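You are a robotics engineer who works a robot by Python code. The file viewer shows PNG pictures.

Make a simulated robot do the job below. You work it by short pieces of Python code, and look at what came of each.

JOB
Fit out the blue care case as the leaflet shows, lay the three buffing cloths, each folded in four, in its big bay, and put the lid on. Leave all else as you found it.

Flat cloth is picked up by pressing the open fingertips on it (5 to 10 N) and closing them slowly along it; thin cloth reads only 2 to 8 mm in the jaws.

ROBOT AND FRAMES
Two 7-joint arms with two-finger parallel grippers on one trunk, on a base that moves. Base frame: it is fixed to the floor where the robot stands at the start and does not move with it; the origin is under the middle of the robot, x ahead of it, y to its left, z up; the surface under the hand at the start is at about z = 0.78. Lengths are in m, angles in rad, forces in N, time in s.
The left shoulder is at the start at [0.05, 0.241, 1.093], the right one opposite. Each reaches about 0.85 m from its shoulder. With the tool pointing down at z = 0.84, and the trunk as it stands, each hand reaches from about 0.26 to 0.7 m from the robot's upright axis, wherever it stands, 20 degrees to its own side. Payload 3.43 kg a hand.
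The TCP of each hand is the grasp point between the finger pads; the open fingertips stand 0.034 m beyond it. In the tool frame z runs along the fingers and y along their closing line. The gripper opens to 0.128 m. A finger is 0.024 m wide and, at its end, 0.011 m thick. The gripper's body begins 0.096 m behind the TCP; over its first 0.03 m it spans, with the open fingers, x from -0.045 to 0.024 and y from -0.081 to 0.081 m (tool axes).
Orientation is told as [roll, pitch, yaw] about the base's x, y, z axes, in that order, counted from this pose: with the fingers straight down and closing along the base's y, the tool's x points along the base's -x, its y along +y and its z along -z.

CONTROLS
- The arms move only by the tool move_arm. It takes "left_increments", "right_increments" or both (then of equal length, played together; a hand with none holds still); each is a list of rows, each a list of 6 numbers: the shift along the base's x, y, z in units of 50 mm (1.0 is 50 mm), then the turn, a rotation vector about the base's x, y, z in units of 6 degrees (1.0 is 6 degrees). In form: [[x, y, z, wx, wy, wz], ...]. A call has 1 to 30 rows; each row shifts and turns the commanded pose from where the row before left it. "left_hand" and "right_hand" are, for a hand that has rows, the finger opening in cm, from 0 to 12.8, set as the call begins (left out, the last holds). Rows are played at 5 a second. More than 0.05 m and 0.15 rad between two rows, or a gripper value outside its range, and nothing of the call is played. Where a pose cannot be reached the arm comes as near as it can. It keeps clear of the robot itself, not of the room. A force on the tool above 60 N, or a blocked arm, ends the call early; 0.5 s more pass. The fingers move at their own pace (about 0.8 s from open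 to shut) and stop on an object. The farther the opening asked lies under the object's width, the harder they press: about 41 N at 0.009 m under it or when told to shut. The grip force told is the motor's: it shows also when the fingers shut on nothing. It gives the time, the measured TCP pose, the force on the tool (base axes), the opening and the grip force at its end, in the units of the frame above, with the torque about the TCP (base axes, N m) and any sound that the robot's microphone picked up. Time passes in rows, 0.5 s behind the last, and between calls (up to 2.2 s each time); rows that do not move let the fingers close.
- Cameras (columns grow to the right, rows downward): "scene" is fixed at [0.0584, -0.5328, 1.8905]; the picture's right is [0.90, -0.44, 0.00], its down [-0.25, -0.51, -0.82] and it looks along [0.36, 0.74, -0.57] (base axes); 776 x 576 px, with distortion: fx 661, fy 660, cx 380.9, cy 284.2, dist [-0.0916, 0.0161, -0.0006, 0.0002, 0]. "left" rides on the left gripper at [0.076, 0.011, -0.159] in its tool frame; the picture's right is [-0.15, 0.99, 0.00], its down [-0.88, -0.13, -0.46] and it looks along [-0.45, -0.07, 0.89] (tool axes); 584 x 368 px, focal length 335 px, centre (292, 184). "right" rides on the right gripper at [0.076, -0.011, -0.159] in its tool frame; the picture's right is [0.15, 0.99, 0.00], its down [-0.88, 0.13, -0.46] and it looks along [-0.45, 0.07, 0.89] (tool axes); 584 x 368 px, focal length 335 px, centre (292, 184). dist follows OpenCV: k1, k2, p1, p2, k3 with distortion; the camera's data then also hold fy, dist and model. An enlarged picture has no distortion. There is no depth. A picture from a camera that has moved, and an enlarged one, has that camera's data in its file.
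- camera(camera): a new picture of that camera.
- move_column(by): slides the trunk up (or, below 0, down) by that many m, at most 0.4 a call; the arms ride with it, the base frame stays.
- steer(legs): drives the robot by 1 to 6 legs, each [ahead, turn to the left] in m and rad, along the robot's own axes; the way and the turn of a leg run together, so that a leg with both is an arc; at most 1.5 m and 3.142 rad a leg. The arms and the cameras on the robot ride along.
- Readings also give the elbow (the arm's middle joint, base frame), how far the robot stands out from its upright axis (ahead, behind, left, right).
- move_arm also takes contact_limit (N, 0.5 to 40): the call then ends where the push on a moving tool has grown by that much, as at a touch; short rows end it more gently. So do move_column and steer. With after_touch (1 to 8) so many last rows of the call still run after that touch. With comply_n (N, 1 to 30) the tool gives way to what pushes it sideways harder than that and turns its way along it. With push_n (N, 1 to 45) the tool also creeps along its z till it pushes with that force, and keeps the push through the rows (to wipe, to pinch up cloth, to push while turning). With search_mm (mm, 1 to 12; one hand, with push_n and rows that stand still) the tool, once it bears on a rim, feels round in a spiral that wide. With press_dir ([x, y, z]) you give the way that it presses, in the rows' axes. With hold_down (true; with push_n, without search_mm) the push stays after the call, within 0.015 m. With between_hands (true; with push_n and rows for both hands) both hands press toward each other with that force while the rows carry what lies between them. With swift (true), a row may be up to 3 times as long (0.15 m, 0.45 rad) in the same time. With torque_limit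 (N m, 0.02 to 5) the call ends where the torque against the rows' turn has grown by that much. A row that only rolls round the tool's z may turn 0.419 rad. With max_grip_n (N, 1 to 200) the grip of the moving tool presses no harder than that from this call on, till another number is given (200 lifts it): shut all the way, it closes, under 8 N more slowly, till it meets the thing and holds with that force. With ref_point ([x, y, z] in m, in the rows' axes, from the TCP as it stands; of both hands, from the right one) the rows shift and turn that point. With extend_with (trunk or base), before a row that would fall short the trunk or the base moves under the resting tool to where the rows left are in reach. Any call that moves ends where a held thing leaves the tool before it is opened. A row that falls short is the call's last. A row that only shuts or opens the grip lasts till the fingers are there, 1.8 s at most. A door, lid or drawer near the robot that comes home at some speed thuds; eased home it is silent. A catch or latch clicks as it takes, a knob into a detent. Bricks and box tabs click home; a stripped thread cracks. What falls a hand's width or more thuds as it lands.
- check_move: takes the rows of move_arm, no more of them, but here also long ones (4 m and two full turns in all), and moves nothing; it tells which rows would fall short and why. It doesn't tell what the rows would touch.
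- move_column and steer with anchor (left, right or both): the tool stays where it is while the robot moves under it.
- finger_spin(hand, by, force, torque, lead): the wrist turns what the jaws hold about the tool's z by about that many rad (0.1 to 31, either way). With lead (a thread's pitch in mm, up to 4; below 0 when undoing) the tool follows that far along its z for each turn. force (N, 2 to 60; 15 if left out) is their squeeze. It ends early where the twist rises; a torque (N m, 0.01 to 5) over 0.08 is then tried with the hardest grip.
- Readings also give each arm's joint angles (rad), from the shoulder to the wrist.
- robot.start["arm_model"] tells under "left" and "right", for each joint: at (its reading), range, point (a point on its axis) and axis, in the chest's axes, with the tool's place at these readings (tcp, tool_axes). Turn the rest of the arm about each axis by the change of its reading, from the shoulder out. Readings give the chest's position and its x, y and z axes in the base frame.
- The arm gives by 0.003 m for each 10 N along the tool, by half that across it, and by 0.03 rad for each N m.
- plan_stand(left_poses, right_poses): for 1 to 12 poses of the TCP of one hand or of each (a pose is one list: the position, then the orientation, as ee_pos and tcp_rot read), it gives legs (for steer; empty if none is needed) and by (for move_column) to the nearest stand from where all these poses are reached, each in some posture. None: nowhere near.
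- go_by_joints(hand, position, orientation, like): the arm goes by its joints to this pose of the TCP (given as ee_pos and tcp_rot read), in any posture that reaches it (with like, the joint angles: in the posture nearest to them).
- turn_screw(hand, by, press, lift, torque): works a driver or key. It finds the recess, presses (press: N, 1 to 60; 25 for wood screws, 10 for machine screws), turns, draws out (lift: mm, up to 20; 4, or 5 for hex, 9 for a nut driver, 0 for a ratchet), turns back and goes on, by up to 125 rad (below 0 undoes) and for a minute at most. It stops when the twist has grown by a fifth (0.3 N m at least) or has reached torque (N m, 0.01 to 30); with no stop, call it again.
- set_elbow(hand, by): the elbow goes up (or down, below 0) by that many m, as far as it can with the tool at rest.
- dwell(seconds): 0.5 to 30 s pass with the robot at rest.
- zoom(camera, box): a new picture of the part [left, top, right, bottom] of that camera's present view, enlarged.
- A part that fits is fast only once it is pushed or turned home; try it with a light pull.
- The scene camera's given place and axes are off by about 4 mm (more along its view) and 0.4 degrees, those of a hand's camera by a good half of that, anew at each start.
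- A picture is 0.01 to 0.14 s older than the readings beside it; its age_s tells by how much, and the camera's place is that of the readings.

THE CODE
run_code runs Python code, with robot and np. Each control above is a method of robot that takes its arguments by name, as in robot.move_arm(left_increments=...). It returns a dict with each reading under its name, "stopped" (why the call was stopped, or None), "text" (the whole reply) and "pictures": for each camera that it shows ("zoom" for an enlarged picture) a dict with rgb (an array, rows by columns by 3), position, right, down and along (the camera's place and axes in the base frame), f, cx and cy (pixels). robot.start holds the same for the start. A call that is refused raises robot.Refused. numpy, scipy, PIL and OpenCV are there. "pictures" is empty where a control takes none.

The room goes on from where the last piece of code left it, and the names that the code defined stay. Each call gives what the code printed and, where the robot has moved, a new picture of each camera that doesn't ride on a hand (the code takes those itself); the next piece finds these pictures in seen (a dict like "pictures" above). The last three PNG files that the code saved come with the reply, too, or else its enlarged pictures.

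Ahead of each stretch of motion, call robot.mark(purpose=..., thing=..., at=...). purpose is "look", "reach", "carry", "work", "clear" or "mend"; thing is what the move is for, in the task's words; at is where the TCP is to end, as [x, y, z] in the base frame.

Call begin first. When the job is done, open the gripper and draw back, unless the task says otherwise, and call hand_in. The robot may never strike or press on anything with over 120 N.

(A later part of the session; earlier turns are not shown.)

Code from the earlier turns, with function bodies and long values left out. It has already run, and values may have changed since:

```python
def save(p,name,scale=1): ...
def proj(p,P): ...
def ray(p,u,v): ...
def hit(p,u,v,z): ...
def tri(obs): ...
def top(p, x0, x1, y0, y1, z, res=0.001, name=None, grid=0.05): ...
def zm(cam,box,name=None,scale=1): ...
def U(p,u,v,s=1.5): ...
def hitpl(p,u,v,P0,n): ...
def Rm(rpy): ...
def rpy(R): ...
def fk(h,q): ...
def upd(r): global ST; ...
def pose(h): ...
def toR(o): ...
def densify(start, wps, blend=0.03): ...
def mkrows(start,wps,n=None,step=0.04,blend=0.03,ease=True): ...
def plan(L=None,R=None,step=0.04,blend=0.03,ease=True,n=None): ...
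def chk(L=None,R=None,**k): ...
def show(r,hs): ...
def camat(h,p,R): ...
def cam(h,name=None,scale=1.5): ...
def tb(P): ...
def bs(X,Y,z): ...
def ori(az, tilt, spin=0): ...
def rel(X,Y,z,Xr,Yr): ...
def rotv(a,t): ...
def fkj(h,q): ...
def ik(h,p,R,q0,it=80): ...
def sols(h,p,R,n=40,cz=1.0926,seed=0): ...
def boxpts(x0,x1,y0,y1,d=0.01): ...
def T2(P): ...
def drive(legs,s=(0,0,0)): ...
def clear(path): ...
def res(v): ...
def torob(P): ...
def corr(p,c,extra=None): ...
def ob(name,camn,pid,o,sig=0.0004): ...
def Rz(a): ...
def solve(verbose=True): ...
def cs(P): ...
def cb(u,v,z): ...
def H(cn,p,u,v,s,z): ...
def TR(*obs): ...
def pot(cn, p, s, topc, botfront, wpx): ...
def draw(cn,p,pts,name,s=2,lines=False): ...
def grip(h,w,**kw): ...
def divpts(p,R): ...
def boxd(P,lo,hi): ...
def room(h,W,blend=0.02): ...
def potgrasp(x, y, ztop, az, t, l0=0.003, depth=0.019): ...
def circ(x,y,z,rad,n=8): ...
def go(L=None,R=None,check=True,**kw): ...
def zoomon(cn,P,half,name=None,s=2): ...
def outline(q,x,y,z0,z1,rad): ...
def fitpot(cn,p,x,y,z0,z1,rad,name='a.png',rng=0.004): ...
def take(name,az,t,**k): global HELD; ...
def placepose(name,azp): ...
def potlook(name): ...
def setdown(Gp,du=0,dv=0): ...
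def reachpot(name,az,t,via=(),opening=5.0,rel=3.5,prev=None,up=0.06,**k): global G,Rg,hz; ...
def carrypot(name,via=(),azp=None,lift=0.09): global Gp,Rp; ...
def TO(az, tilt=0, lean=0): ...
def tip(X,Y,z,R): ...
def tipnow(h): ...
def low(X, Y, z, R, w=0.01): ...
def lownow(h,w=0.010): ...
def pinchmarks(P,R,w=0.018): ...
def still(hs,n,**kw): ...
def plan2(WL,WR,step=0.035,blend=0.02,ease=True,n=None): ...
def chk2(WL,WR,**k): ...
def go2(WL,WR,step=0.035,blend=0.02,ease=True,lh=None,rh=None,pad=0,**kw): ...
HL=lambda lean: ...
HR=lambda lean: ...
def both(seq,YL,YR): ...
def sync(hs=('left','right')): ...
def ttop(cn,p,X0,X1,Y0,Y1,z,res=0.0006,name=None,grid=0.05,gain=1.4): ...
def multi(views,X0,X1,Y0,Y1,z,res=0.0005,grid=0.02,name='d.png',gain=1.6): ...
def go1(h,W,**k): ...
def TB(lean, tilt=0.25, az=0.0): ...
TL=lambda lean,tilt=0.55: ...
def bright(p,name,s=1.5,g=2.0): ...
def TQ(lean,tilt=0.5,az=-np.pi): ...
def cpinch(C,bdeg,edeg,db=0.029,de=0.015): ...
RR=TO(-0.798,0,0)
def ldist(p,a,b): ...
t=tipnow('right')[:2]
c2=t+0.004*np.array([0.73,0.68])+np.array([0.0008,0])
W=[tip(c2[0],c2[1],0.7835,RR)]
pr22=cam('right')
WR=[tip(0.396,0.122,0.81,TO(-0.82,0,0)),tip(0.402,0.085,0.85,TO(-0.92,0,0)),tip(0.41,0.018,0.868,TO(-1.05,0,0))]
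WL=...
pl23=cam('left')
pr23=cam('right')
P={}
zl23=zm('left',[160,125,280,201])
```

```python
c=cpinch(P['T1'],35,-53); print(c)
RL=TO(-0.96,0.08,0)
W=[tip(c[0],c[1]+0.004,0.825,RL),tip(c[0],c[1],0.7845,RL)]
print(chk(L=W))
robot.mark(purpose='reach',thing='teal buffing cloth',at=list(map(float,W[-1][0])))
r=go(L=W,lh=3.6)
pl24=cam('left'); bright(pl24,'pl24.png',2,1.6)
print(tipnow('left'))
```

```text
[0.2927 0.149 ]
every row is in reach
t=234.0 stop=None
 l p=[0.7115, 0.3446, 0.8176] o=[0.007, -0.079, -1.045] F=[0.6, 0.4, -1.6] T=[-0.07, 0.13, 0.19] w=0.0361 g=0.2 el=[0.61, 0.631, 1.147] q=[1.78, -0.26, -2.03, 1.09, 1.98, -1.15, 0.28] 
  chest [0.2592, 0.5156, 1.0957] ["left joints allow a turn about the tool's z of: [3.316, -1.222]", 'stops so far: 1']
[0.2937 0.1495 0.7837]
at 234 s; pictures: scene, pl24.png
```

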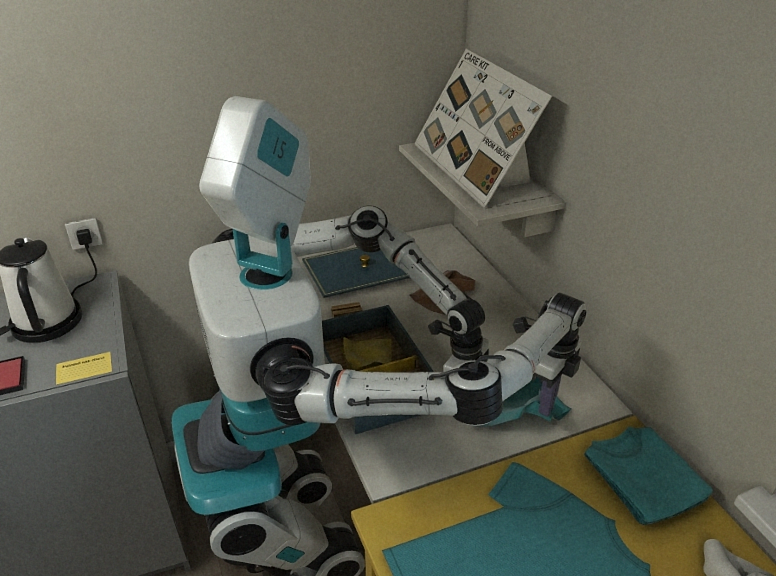

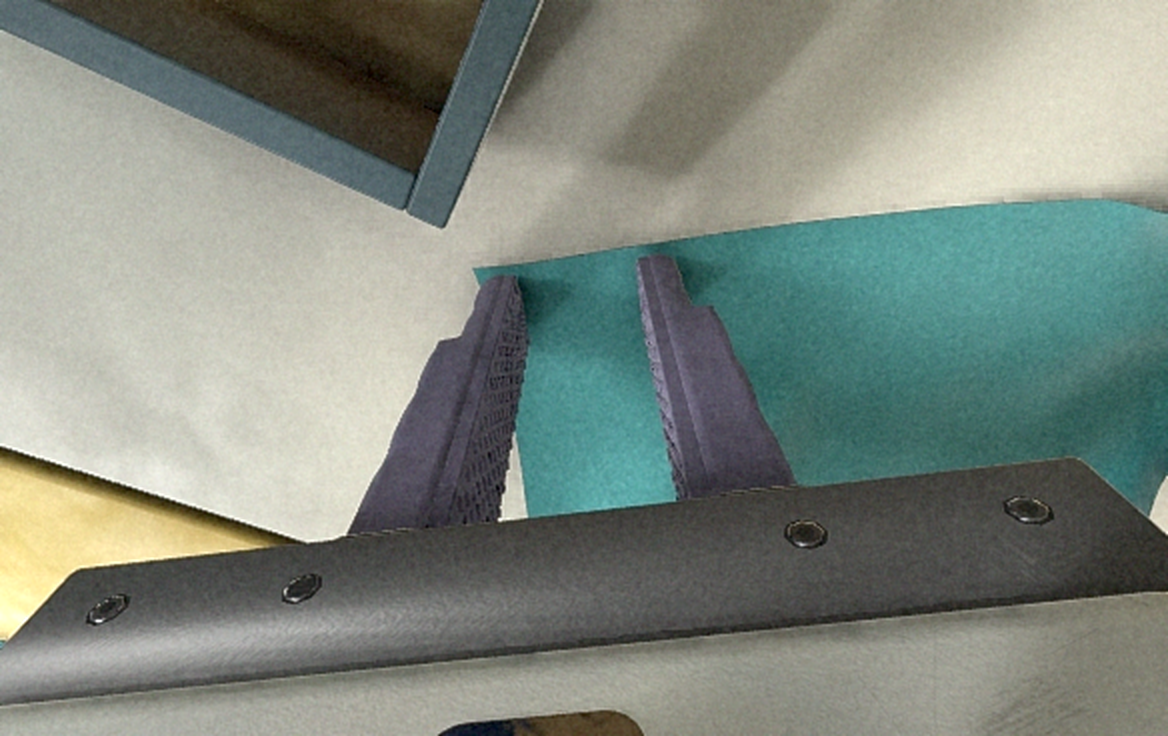

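```python
robot.mark(purpose='work',thing='teal buffing cloth',at=list(map(float,pose('left')[0])))
r=still(['left'],4,push_n=7,press_dir=[0,0,-1])
r=still(['left'],7,push_n=7,press_dir=[0,0,-1],left_hand=0,max_grip_n=7.5)
print(np.round(HL(0.0),3),np.round(HR(0.0),3))
WL=[tip(0.298,0.155,0.82,TO(-0.98,0.08,0)),tip(0.32,0.20,0.885,TO(-1.15,0.1,0.1)),tip(0.35,0.29,0.975,HL(0.33)),tip(0.36,0.324,1.02,HL(0.42))]
WR=[tip(0.408,0.014,0.88,TO(-1.05,0,0)),tip(0.395,0.023,0.915,TO(-1.2,0,0.1)),tip(0.37,0.088,0.98,HR(0.33)),tip(0.36,0.114,1.02,HR(0.42))]
print(chk2(WL,WR))
```

```text
t=235.0 stop=None
 l p=[0.7118, 0.3453, 0.8159] o=[0.005, -0.082, -1.045] F=[0.6, 0.6, 8.3] T=[0.1, 0.2, 0.17] w=0.0361 g=0.1 el=[0.611, 0.632, 1.145] q=[1.77, -0.26, -2.03, 1.09, 1.97, -1.14, 0.28] 
  chest [0.2586, 0.5159, 1.0958] ["left joints allow a turn about the tool's z of: [3.316, -1.222]", 'stops so far: 1']
{'left': array([0.2908, 0.1545, 0.7816])}
t=239.0 stop=None
 l p=[0.7116, 0.345, 0.816] o=[0.003, -0.087, -1.047] F=[-1.3, -0.1, 8.0] T=[0.02, -0.1, 0.31] w=0.0022 g=9.1 el=[0.611, 0.633, 1.144] q=[1.77, -0.26, -2.03, 1.1, 1.96, -1.14, 0.28] 
  chest [0.2587, 0.5158, 1.0957] ["left joints allow a turn about the tool's z of: [3.316, -1.222]", 'stops so far: 1']
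{'left': array([0.2905, 0.1543, 0.7816])}
[[ 0.083  0.996  0.026]
 [ 0.952 -0.087  0.294]
 [ 0.296  0.    -0.955]] [[ 0.081  0.996  0.031]
 [ 0.932 -0.087  0.351]
 [ 0.352  0.    -0.936]]
every row is in reach {} tip dist 0.188..0.210 end 0.210
True
at 239 s; pictures: scene
```

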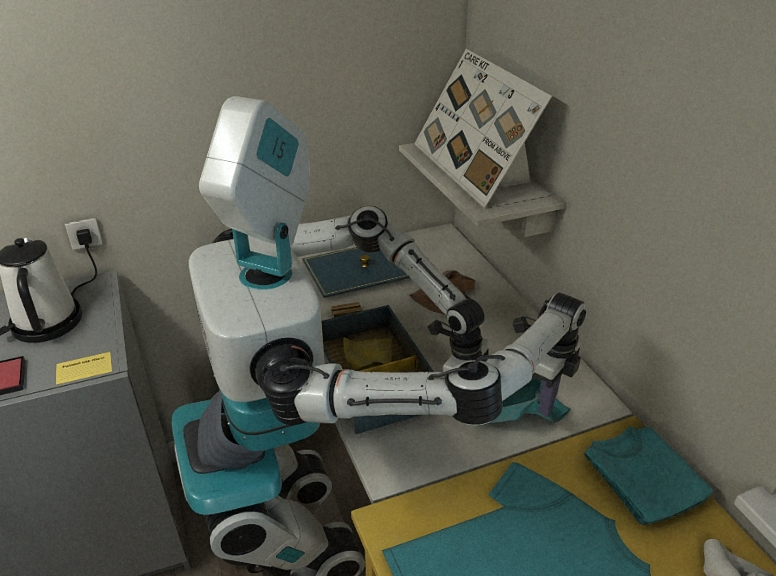

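```python
WL=[tip(0.298,0.155,0.82,TO(-0.98,0.07,0)),tip(0.32,0.20,0.885,TO(-1.15,-0.03,0.1)),tip(0.35,0.29,0.975,HL(0.33)),tip(0.36,0.324,1.02,HL(0.42))]
WR=[tip(0.408,0.014,0.88,TO(-1.05,-0.03,0)),tip(0.395,0.023,0.915,TO(-1.2,-0.14,0.1)),tip(0.37,0.088,0.98,HR(0.33)),tip(0.36,0.114,1.02,HR(0.42))]
assert chk2(WL,WR)
robot.mark(purpose='work',thing='teal buffing cloth',at=list(map(float,WL[-1][0])))
r=go2(WL,WR,lh=0,rh=0,max_grip_n=30,step=0.03)
sync()
print(tipnow('left'),tipnow('right'))
zs25=zm('scene',[410,250,570,430]); bright(zs25,'zs25.png',1.5,1.6)
pl25=cam('left'); bright(pl25,'pl25.png',1.5,1.6)
pr25=cam('right'); bright(pr25,'pr25.png',1.5,1.6)
```

```text
every row is in reach {} tip dist 0.188..0.210 end 0.210
every row is in reach {} tip dist 0.189..0.210 end 0.210
t=242.1 stop=None
 l p=[0.7802, 0.5022, 1.0468] o=[0.436, 0.276, -1.531] F=[0.7, 2.7, -2.1] T=[-0.27, -0.07, -0.23] w=0.0022 g=23.8 el=[0.571, 0.717, 1.288] q=[2.26, 0.01, -1.97, 1.37, 1.83, -1.54, -0.31]
 r p=[0.7627, 0.2908, 1.0481] o=[0.44, 0.328, -1.511] F=[1.2, -0.2, -3.1] T=[0.18, -0.08, 0.16] w=0.0022 g=24.2 el=[0.452, 0.019, 1.177] q=[2.0, 0.94, -1.62, 1.8, -1.34, 1.26, -0.74] 
  chest [0.2592, 0.5155, 1.0963] ["left joints allow a turn about the tool's z of: [2.618, -3.491]", "right joints allow a turn about the tool's z of: [3.84, -2.269]", 'stops so far: 1']
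{'left': array([0.3599, 0.3247, 1.0171]), 'right': array([0.3605, 0.1143, 1.019 ])}
[0.3599 0.3247 1.0171] [0.3605 0.1143 1.019 ]
at 243 s; pictures: scene, zs25.png, pl25.png, pr25.png
```

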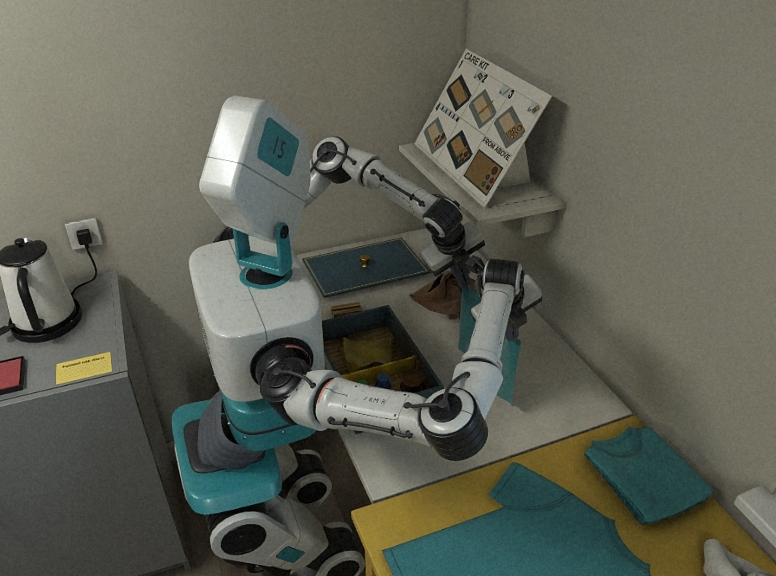

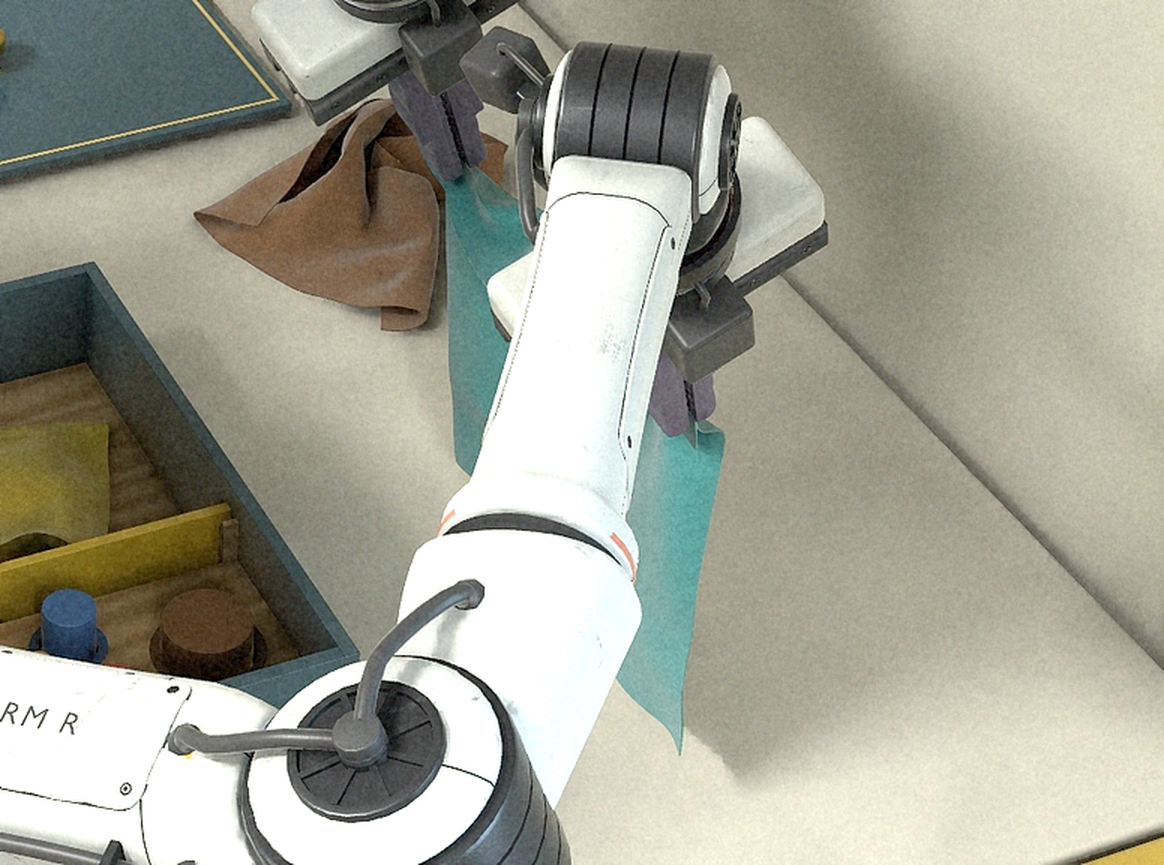

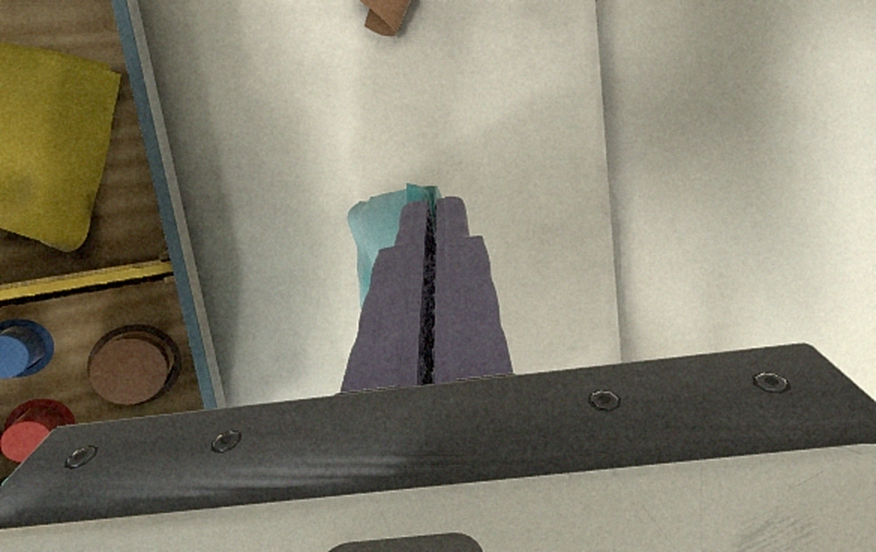

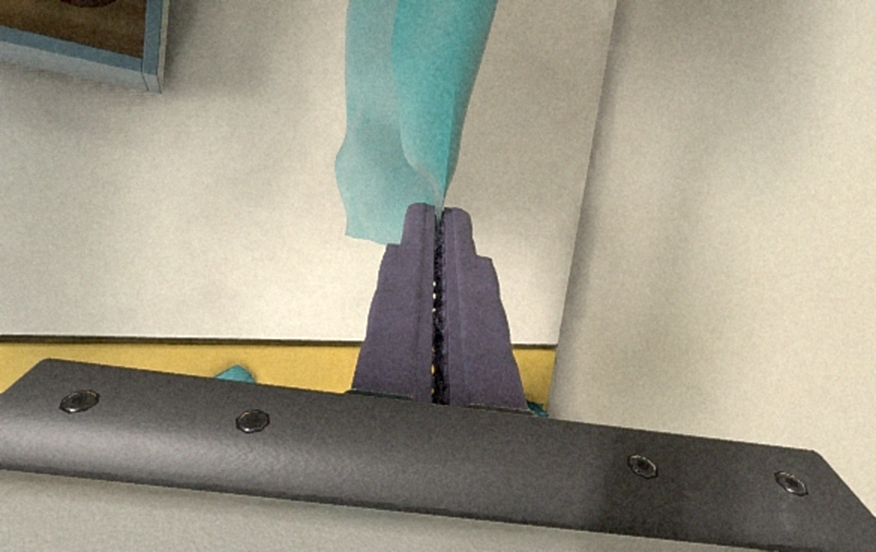

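```python
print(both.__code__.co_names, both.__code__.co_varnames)
WL,WR=both([(0.368,0.99,.47),(0.41,0.963,.52),(0.47,0.92,.6),(0.53,0.865,.68)],0.3245,0.1135)
assert chk2(WL,WR)
robot.mark(purpose='work',thing='teal buffing cloth',at=list(map(float,WL[-1][0])))
r=go2(WL,WR,step=0.018)
zs26=zm('scene',[430,280,590,440]); bright(zs26,'zs26.png',1.5,1.6)
pl26=cam('left'); bright(pl26,'pl26.png',2,1.6)
pr26=cam('right'); bright(pr26,'pr26.png',2,1.6)
```

```text
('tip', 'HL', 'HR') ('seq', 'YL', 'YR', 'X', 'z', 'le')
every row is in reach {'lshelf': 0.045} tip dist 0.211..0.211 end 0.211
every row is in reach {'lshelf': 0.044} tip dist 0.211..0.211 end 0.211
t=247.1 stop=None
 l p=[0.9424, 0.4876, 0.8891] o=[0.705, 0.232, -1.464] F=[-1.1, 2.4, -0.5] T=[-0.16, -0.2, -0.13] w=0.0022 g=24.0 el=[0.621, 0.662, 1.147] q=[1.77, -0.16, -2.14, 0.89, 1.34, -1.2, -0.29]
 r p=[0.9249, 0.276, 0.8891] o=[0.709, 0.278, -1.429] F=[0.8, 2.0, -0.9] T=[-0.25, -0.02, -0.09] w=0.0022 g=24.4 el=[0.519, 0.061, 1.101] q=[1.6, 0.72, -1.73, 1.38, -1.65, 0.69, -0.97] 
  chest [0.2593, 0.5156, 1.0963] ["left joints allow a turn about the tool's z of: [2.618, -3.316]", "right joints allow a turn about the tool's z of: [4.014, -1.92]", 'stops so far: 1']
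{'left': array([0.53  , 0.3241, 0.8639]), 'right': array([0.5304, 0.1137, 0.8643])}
at 247 s; pictures: scene, zs26.png, pl26.png, pr26.png
```

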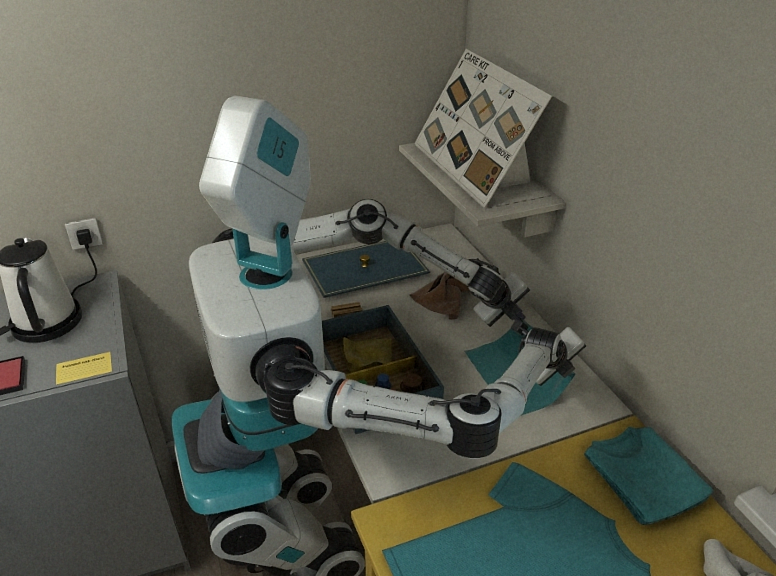

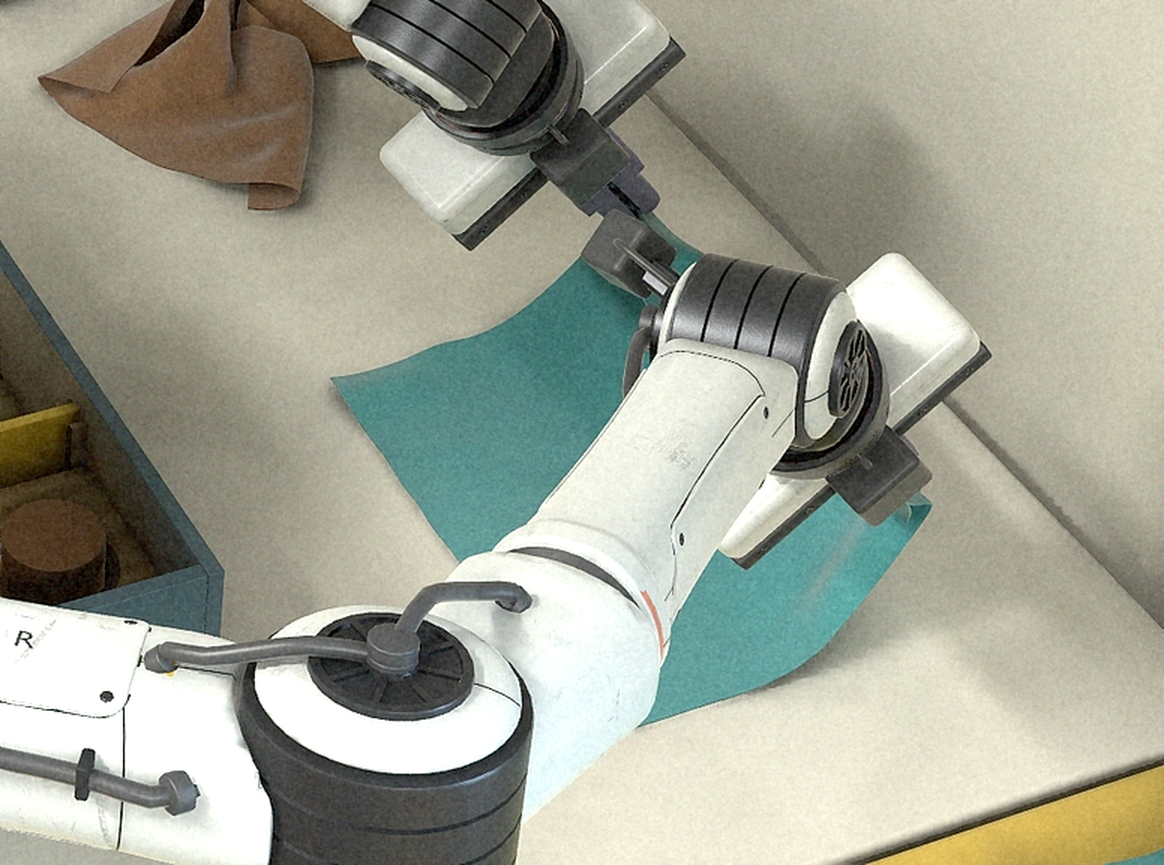

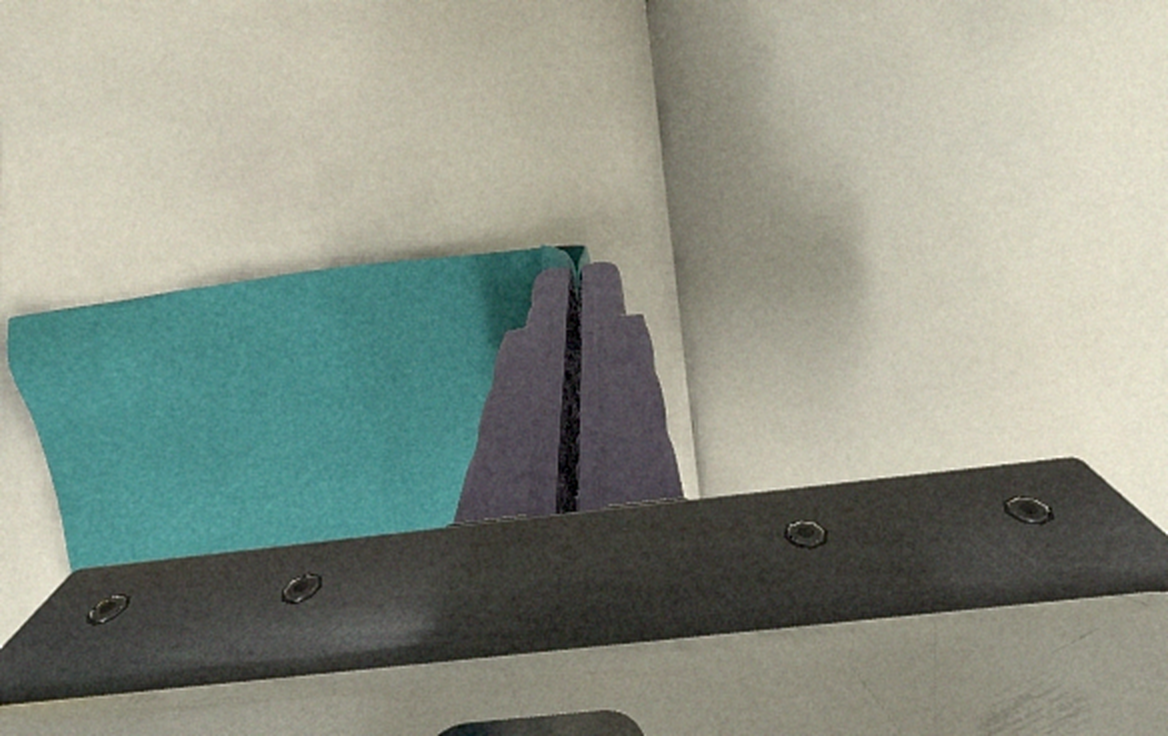

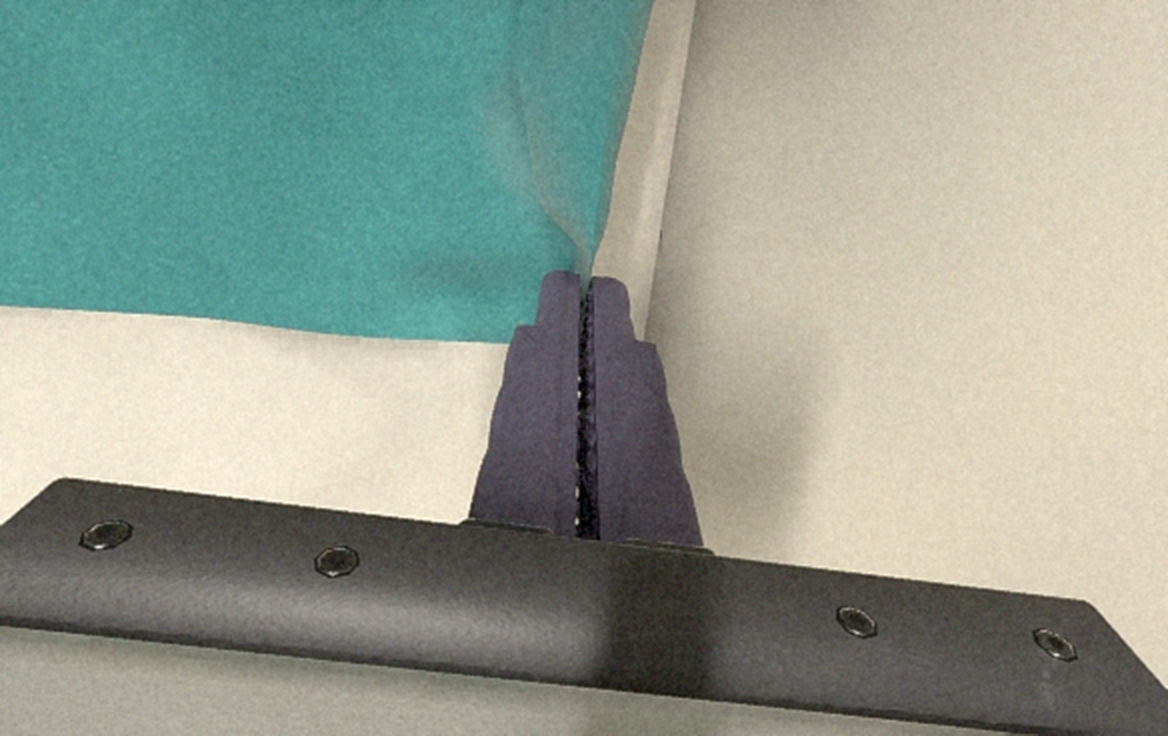

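```python
print('corner',tb(TR(('scene',zs26,330,377,1.5),('left',pl26,9,320,2))[0]))
for (u,v) in [(330,377),(380,450),(420,510),(458,560),(440,345),(640,724),(720,700)]: print('s',np.round(tb(H('scene',zs26,u,v,1.5,0.781)),4))
for (u,v) in [(9,320),(35,420),(60,510),(70,565),(150,295),(300,271)]: print('l',np.round(tb(H('left',pl26,u,v,2,0.781)),4))
for (u,v) in [(0,306),(200,317),(340,336)]: print('r',np.round(tb(H('right',pr26,u,v,2,0.781)),4))
```

```text
corner [0.3881 0.3432 0.783 ]
s [0.3886 0.3458 0.781 ]
s [0.3861 0.2904 0.781 ]
s [0.3838 0.2471 0.781 ]
s [0.3838 0.2116 0.781 ]
s [0.4494 0.3473 0.781 ]
s [0.4068 0.0939 0.781 ]
s [0.4463 0.0933 0.781 ]
l [0.3887 0.3428 0.781 ]
l [0.3882 0.3132 0.781 ]
l [0.388  0.2852 0.781 ]
l [0.3868 0.2679 0.781 ]
l [0.4238 0.3448 0.781 ]
l [0.4699 0.3466 0.781 ]
r [0.398  0.0947 0.781 ]
r [0.4459 0.0957 0.781 ]
r [0.4915 0.0925 0.781 ]
at 247 s; pictures: none, as the robot has not moved
```

```python
WL,WR=both([(0.50,0.864,.55),(0.461,0.838,.38),(0.433,0.805,.24),(0.426,0.792,.2)],0.3245,0.1135)
assert chk2(WL,WR)
robot.mark(purpose='work',thing='teal buffing cloth',at=list(map(float,WL[-1][0])))
r=go2(WL,WR,step=0.018)
zs27=zm('scene',[440,300,580,440]); bright(zs27,'zs27.png',1.5,1.6)
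pl27=cam('left'); bright(pl27,'pl27.png',2,1.6)
pr27=cam('right'); bright(pr27,'pr27.png',2,1.6)
```

```text
every row is in reach {} tip dist 0.211..0.211 end 0.211
every row is in reach {} tip dist 0.211..0.211 end 0.211
t=249.6 stop=None
 l p=[0.8526, 0.4955, 0.8234] o=[0.213, 0.297, -1.595] F=[0.0, 1.2, 0.1] T=[0.02, 0.02, 0.13] w=0.0022 g=24.0 el=[0.625, 0.662, 1.116] q=[1.68, -0.16, -2.03, 0.83, 1.63, -1.43, -0.57]
 r p=[0.8343, 0.2839, 0.8228] o=[0.209, 0.352, -1.581] F=[0.4, 0.1, -0.9] T=[-0.01, -0.06, 0.03] w=0.0022 g=23.7 el=[0.522, 0.066, 1.09] q=[1.57, 0.71, -1.74, 1.35, -1.33, 1.04, -1.04] 
  chest [0.2592, 0.5155, 1.0938] ["left joints allow a turn about the tool's z of: [2.443, -3.491]", "right joints allow a turn about the tool's z of: [4.363, -1.92]", 'stops so far: 1']
{'left': array([0.426 , 0.3243, 0.7916]), 'right': array([0.4257, 0.1137, 0.7916])}
at 250 s; pictures: scene, zs27.png, pl27.png, pr27.png
```

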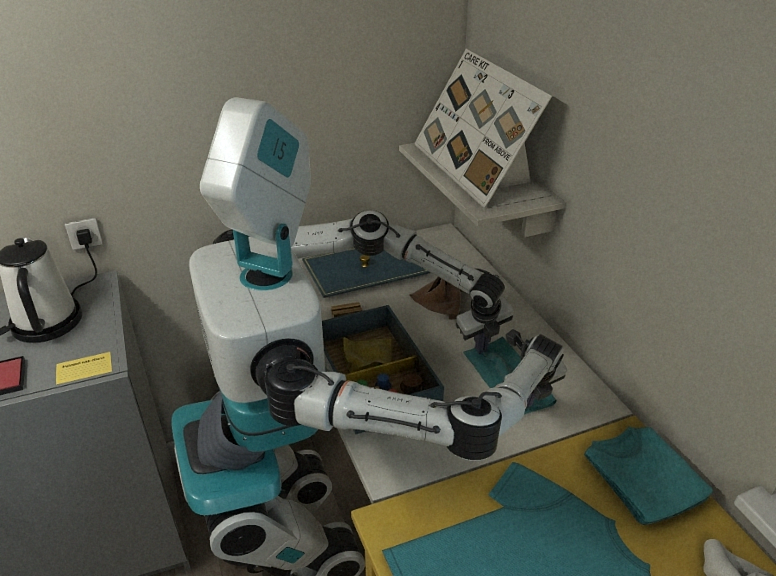

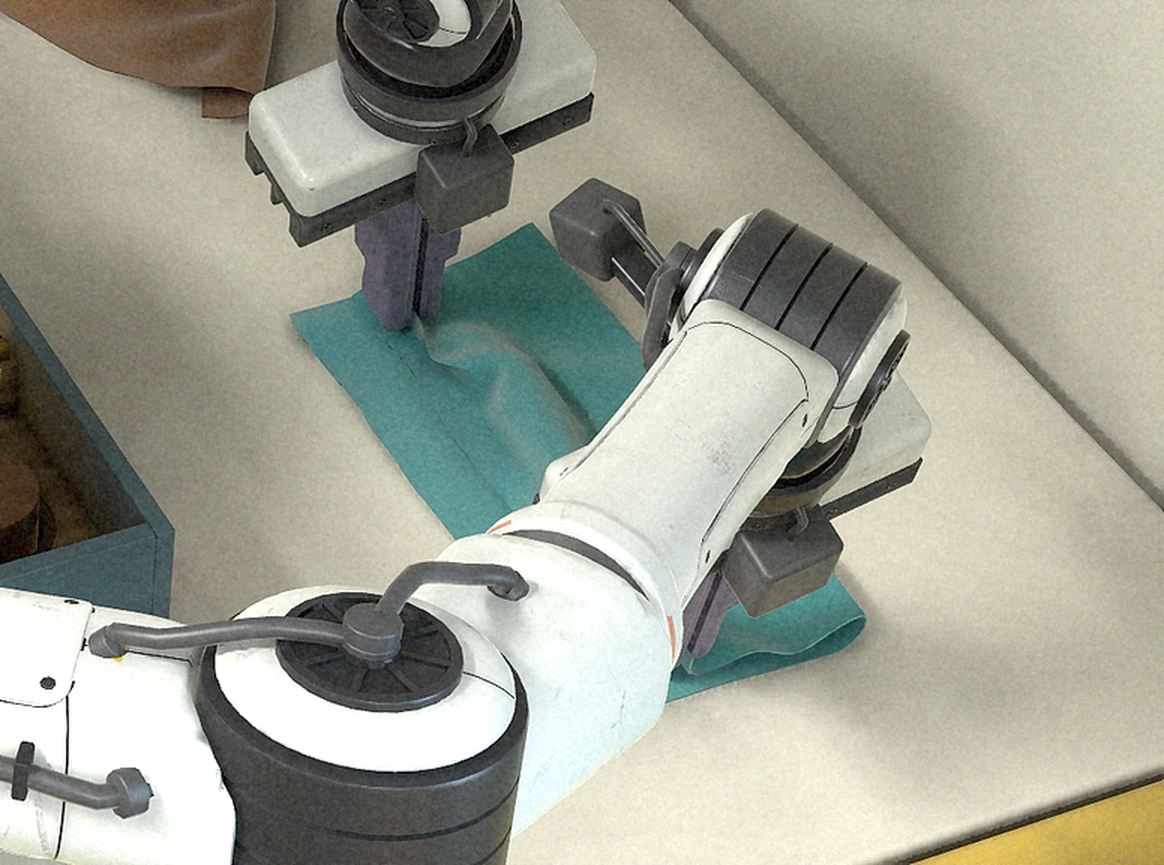

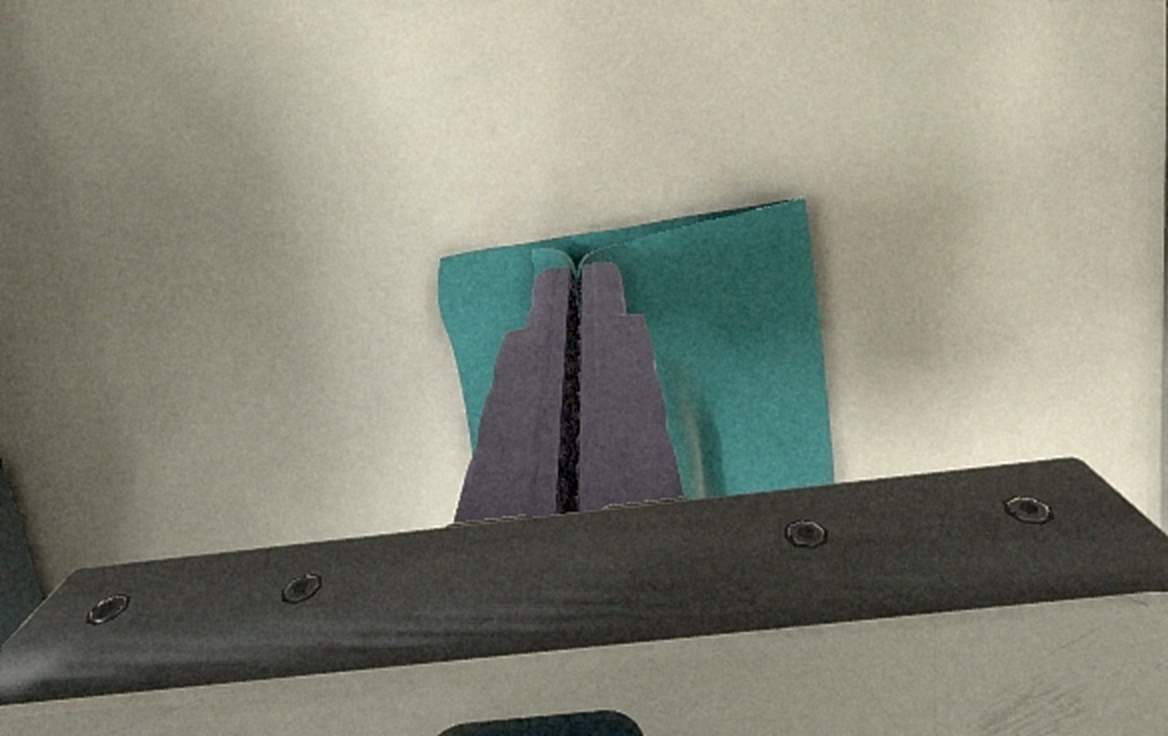

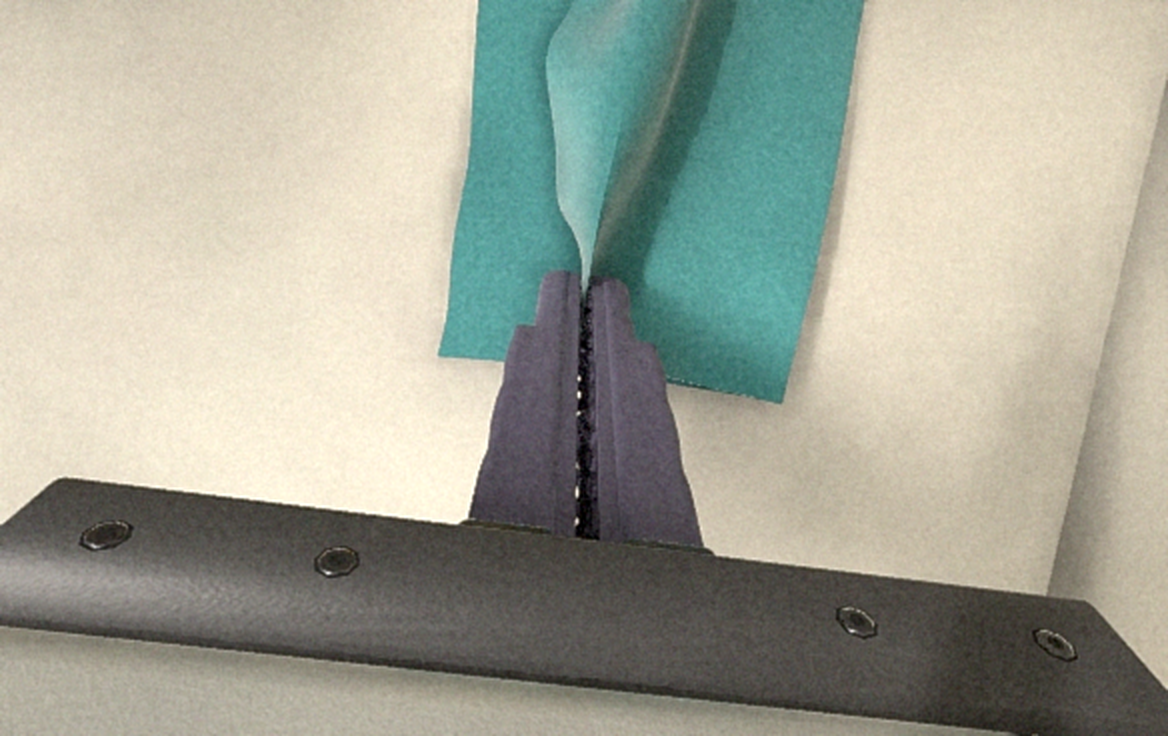

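```python
print('crease L',np.round(tb(H('left',pl27,805,198,2,0.787)),4),np.round(tb(H('left',pl27,833,480,2,0.787)),4),'free',np.round(tb(H('left',pl27,440,259,2,0.781)),4),np.round(tb(H('left',pl27,470,445,2,0.781)),4))
print('crease R',np.round(tb(H('right',pr27,783,403,2,0.787)),4),np.round(tb(H('right',pr27,862,0,2,0.787)),4),'free',np.round(tb(H('right',pr27,439,355,2,0.781)),4),np.round(tb(H('right',pr27,478,0,2,0.781)),4))
print(tb(TR(('scene',zs27,531,223,1.5),('left',pl27,805,198,2))[0]))
```

```text
crease L [0.505  0.3467 0.787 ] [0.5071 0.2485 0.787 ] free [0.3849 0.3432 0.781 ] [0.3843 0.2823 0.781 ]
crease R [0.5049 0.0927 0.787 ] [0.5071 0.2288 0.787 ] free [0.3861 0.0948 0.781 ] [0.3847 0.2006 0.781 ]
[0.5016 0.3465 0.7931]
at 250 s; pictures: none, as the robot has not moved
```

```python
print(np.round(TQ(0.5,0,-np.pi)[:,2],2),np.round(TB(0.5,0.2,0)[:,2],2))
Xl=0.163
def laypath(Xl,tl,dz=0.0,Ye=0.364):
    s=[(0.565,0.985,0.2),(0.575,0.935,0.3),(0.52,0.90,0.45),(0.48,0.875,0.55),(0.445,0.866,0.58),(0.41,0.858,0.58),(Ye+0.014,0.842+dz/2,0.5),(Ye,0.818+dz,0.42)]
    return [tip(Xl,Y,z,TB(le,tl,0.0)) for Y,z,le in s]
Wp=[tip(0.42,0.32,0.84,HL(0.25)),tip(0.46,0.235,0.86,TB(0,0.35,0)),tip(0.472,0.2196,0.786,TB(0,0.35,0))]
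WRc=[tip(0.42,0.11,0.84,HR(0.2)),tip(0.36,0.0,0.92,TO(-1.2,-0.2,0.1))]
print(chk(L=Wp,R=WRc))
Wc=[tip(0.465,0.22,0.90,TB(0,0.35,0)),tip(0.36,0.30,0.99,TB(0,0.2,0)),tip(0.22,0.48,1.0,TB(0.1,0.05,0))]
for tl in (0.1,0.0,-0.1):
    print(tl,chk(L=Wp+Wc+laypath(Xl,tl,0.005),R=WRc), room('left',Wp+Wc+laypath(Xl,tl,0.005)))
```

```text
[ 0.04  0.48 -0.88] [ 0.24  0.45 -0.86]
every row is in reach
0.1 every row is in reach {'shelf': 0.025}
0.0 every row is in reach {'shelf': 0.025}
-0.1 every row is in reach {'shelf': 0.025}
at 250 s; pictures: scene
```

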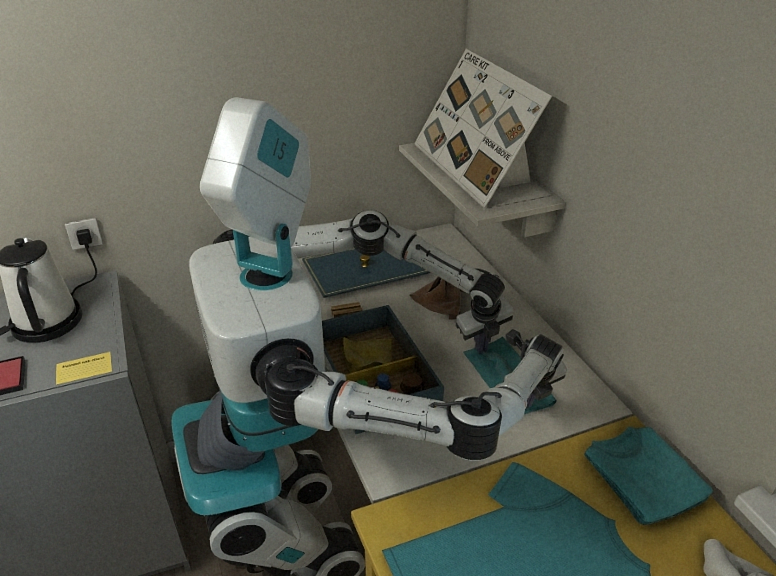

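```python
WL,WR=both([(0.420,0.793,.2)],0.3245,0.1135)
robot.mark(purpose='clear',thing='teal buffing cloth',at=list(map(float,WL[-1][0])))
r=go2(WL,WR,step=0.003,lh=3.6,rh=3.6,pad=1)
RP=TB(0,0.35,0)
Wp=[tip(0.412,0.312,0.84,HL(0.27)),tip(0.43,0.26,0.858,TO(-0.8,0.0,0.33)),tip(0.458,0.2196,0.835,RP)]
WRc=[tip(0.412,0.10,0.84,HR(0.2)),tip(0.37,0.015,0.915,HR(0.12))]
print(chk(L=Wp,R=WRc),room('left',Wp))
robot.mark(purpose='reach',thing='teal buffing cloth',at=list(map(float,Wp[-1][0])))
r=go(L=Wp,R=WRc)
zs28=zm('scene',[450,315,580,435]); bright(zs28,'zs28.png',1.5,1.6)
pl28=cam('left'); bright(pl28,'pl28.png',2,1.6)
pr28=cam('right'); bright(pr28,'pr28.png',2,1.6)
```

```text
every row is in reach {} tip dist 0.211..0.211 end 0.211
t=250.8 stop=None
 l p=[0.8468, 0.4961, 0.8242] o=[0.213, 0.297, -1.595] F=[0.0, 0.7, -1.4] T=[0.1, -0.04, 0.13] w=0.0361 g=0.1 el=[0.626, 0.667, 1.12] q=[1.69, -0.14, -2.03, 0.88, 1.63, -1.43, -0.54]
 r p=[0.8289, 0.2848, 0.8237] o=[0.211, 0.353, -1.59] F=[1.3, 0.4, -1.4] T=[0.0, 0.16, 0.13] w=0.0361 g=0.2 el=[0.519, 0.062, 1.091] q=[1.57, 0.72, -1.75, 1.38, -1.35, 1.03, -1.0] 
  chest [0.2591, 0.5156, 1.0938] ["left joints allow a turn about the tool's z of: [2.443, -3.491]", "right joints allow a turn about the tool's z of: [4.363, -1.92]", 'stops so far: 1']
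{'left': array([0.4201, 0.3244, 0.7924]), 'right': array([0.4204, 0.1141, 0.7925])}
every row is in reach {}
t=254.3 stop=None
 l p=[0.871, 0.3988, 0.8671] o=[0.0, -0.349, -0.079] F=[-2.1, 2.9, -0.1] T=[-0.38, -0.33, -0.1] w=0.0361 g=0.1 el=[0.62, 0.649, 1.129] q=[1.7, -0.2, -1.89, 0.8, 1.61, -1.22, 1.02]
 r p=[0.7724, 0.1902, 0.9465] o=[0.129, 0.356, -1.614] F=[0.4, 0.3, -1.4] T=[-0.08, 0.13, 0.13] w=0.0361 g=0.3 el=[0.456, 0.012, 1.137] q=[1.8, 0.97, -1.69, 1.46, -1.19, 1.39, -1.12] 
  chest [0.2591, 0.5156, 1.0965] ["left joints allow a turn about the tool's z of: [4.014, -1.92]", "right joints allow a turn about the tool's z of: [4.189, -1.92]", 'stops so far: 1']
at 254 s; pictures: scene, zs28.png, pl28.png, pr28.png
```

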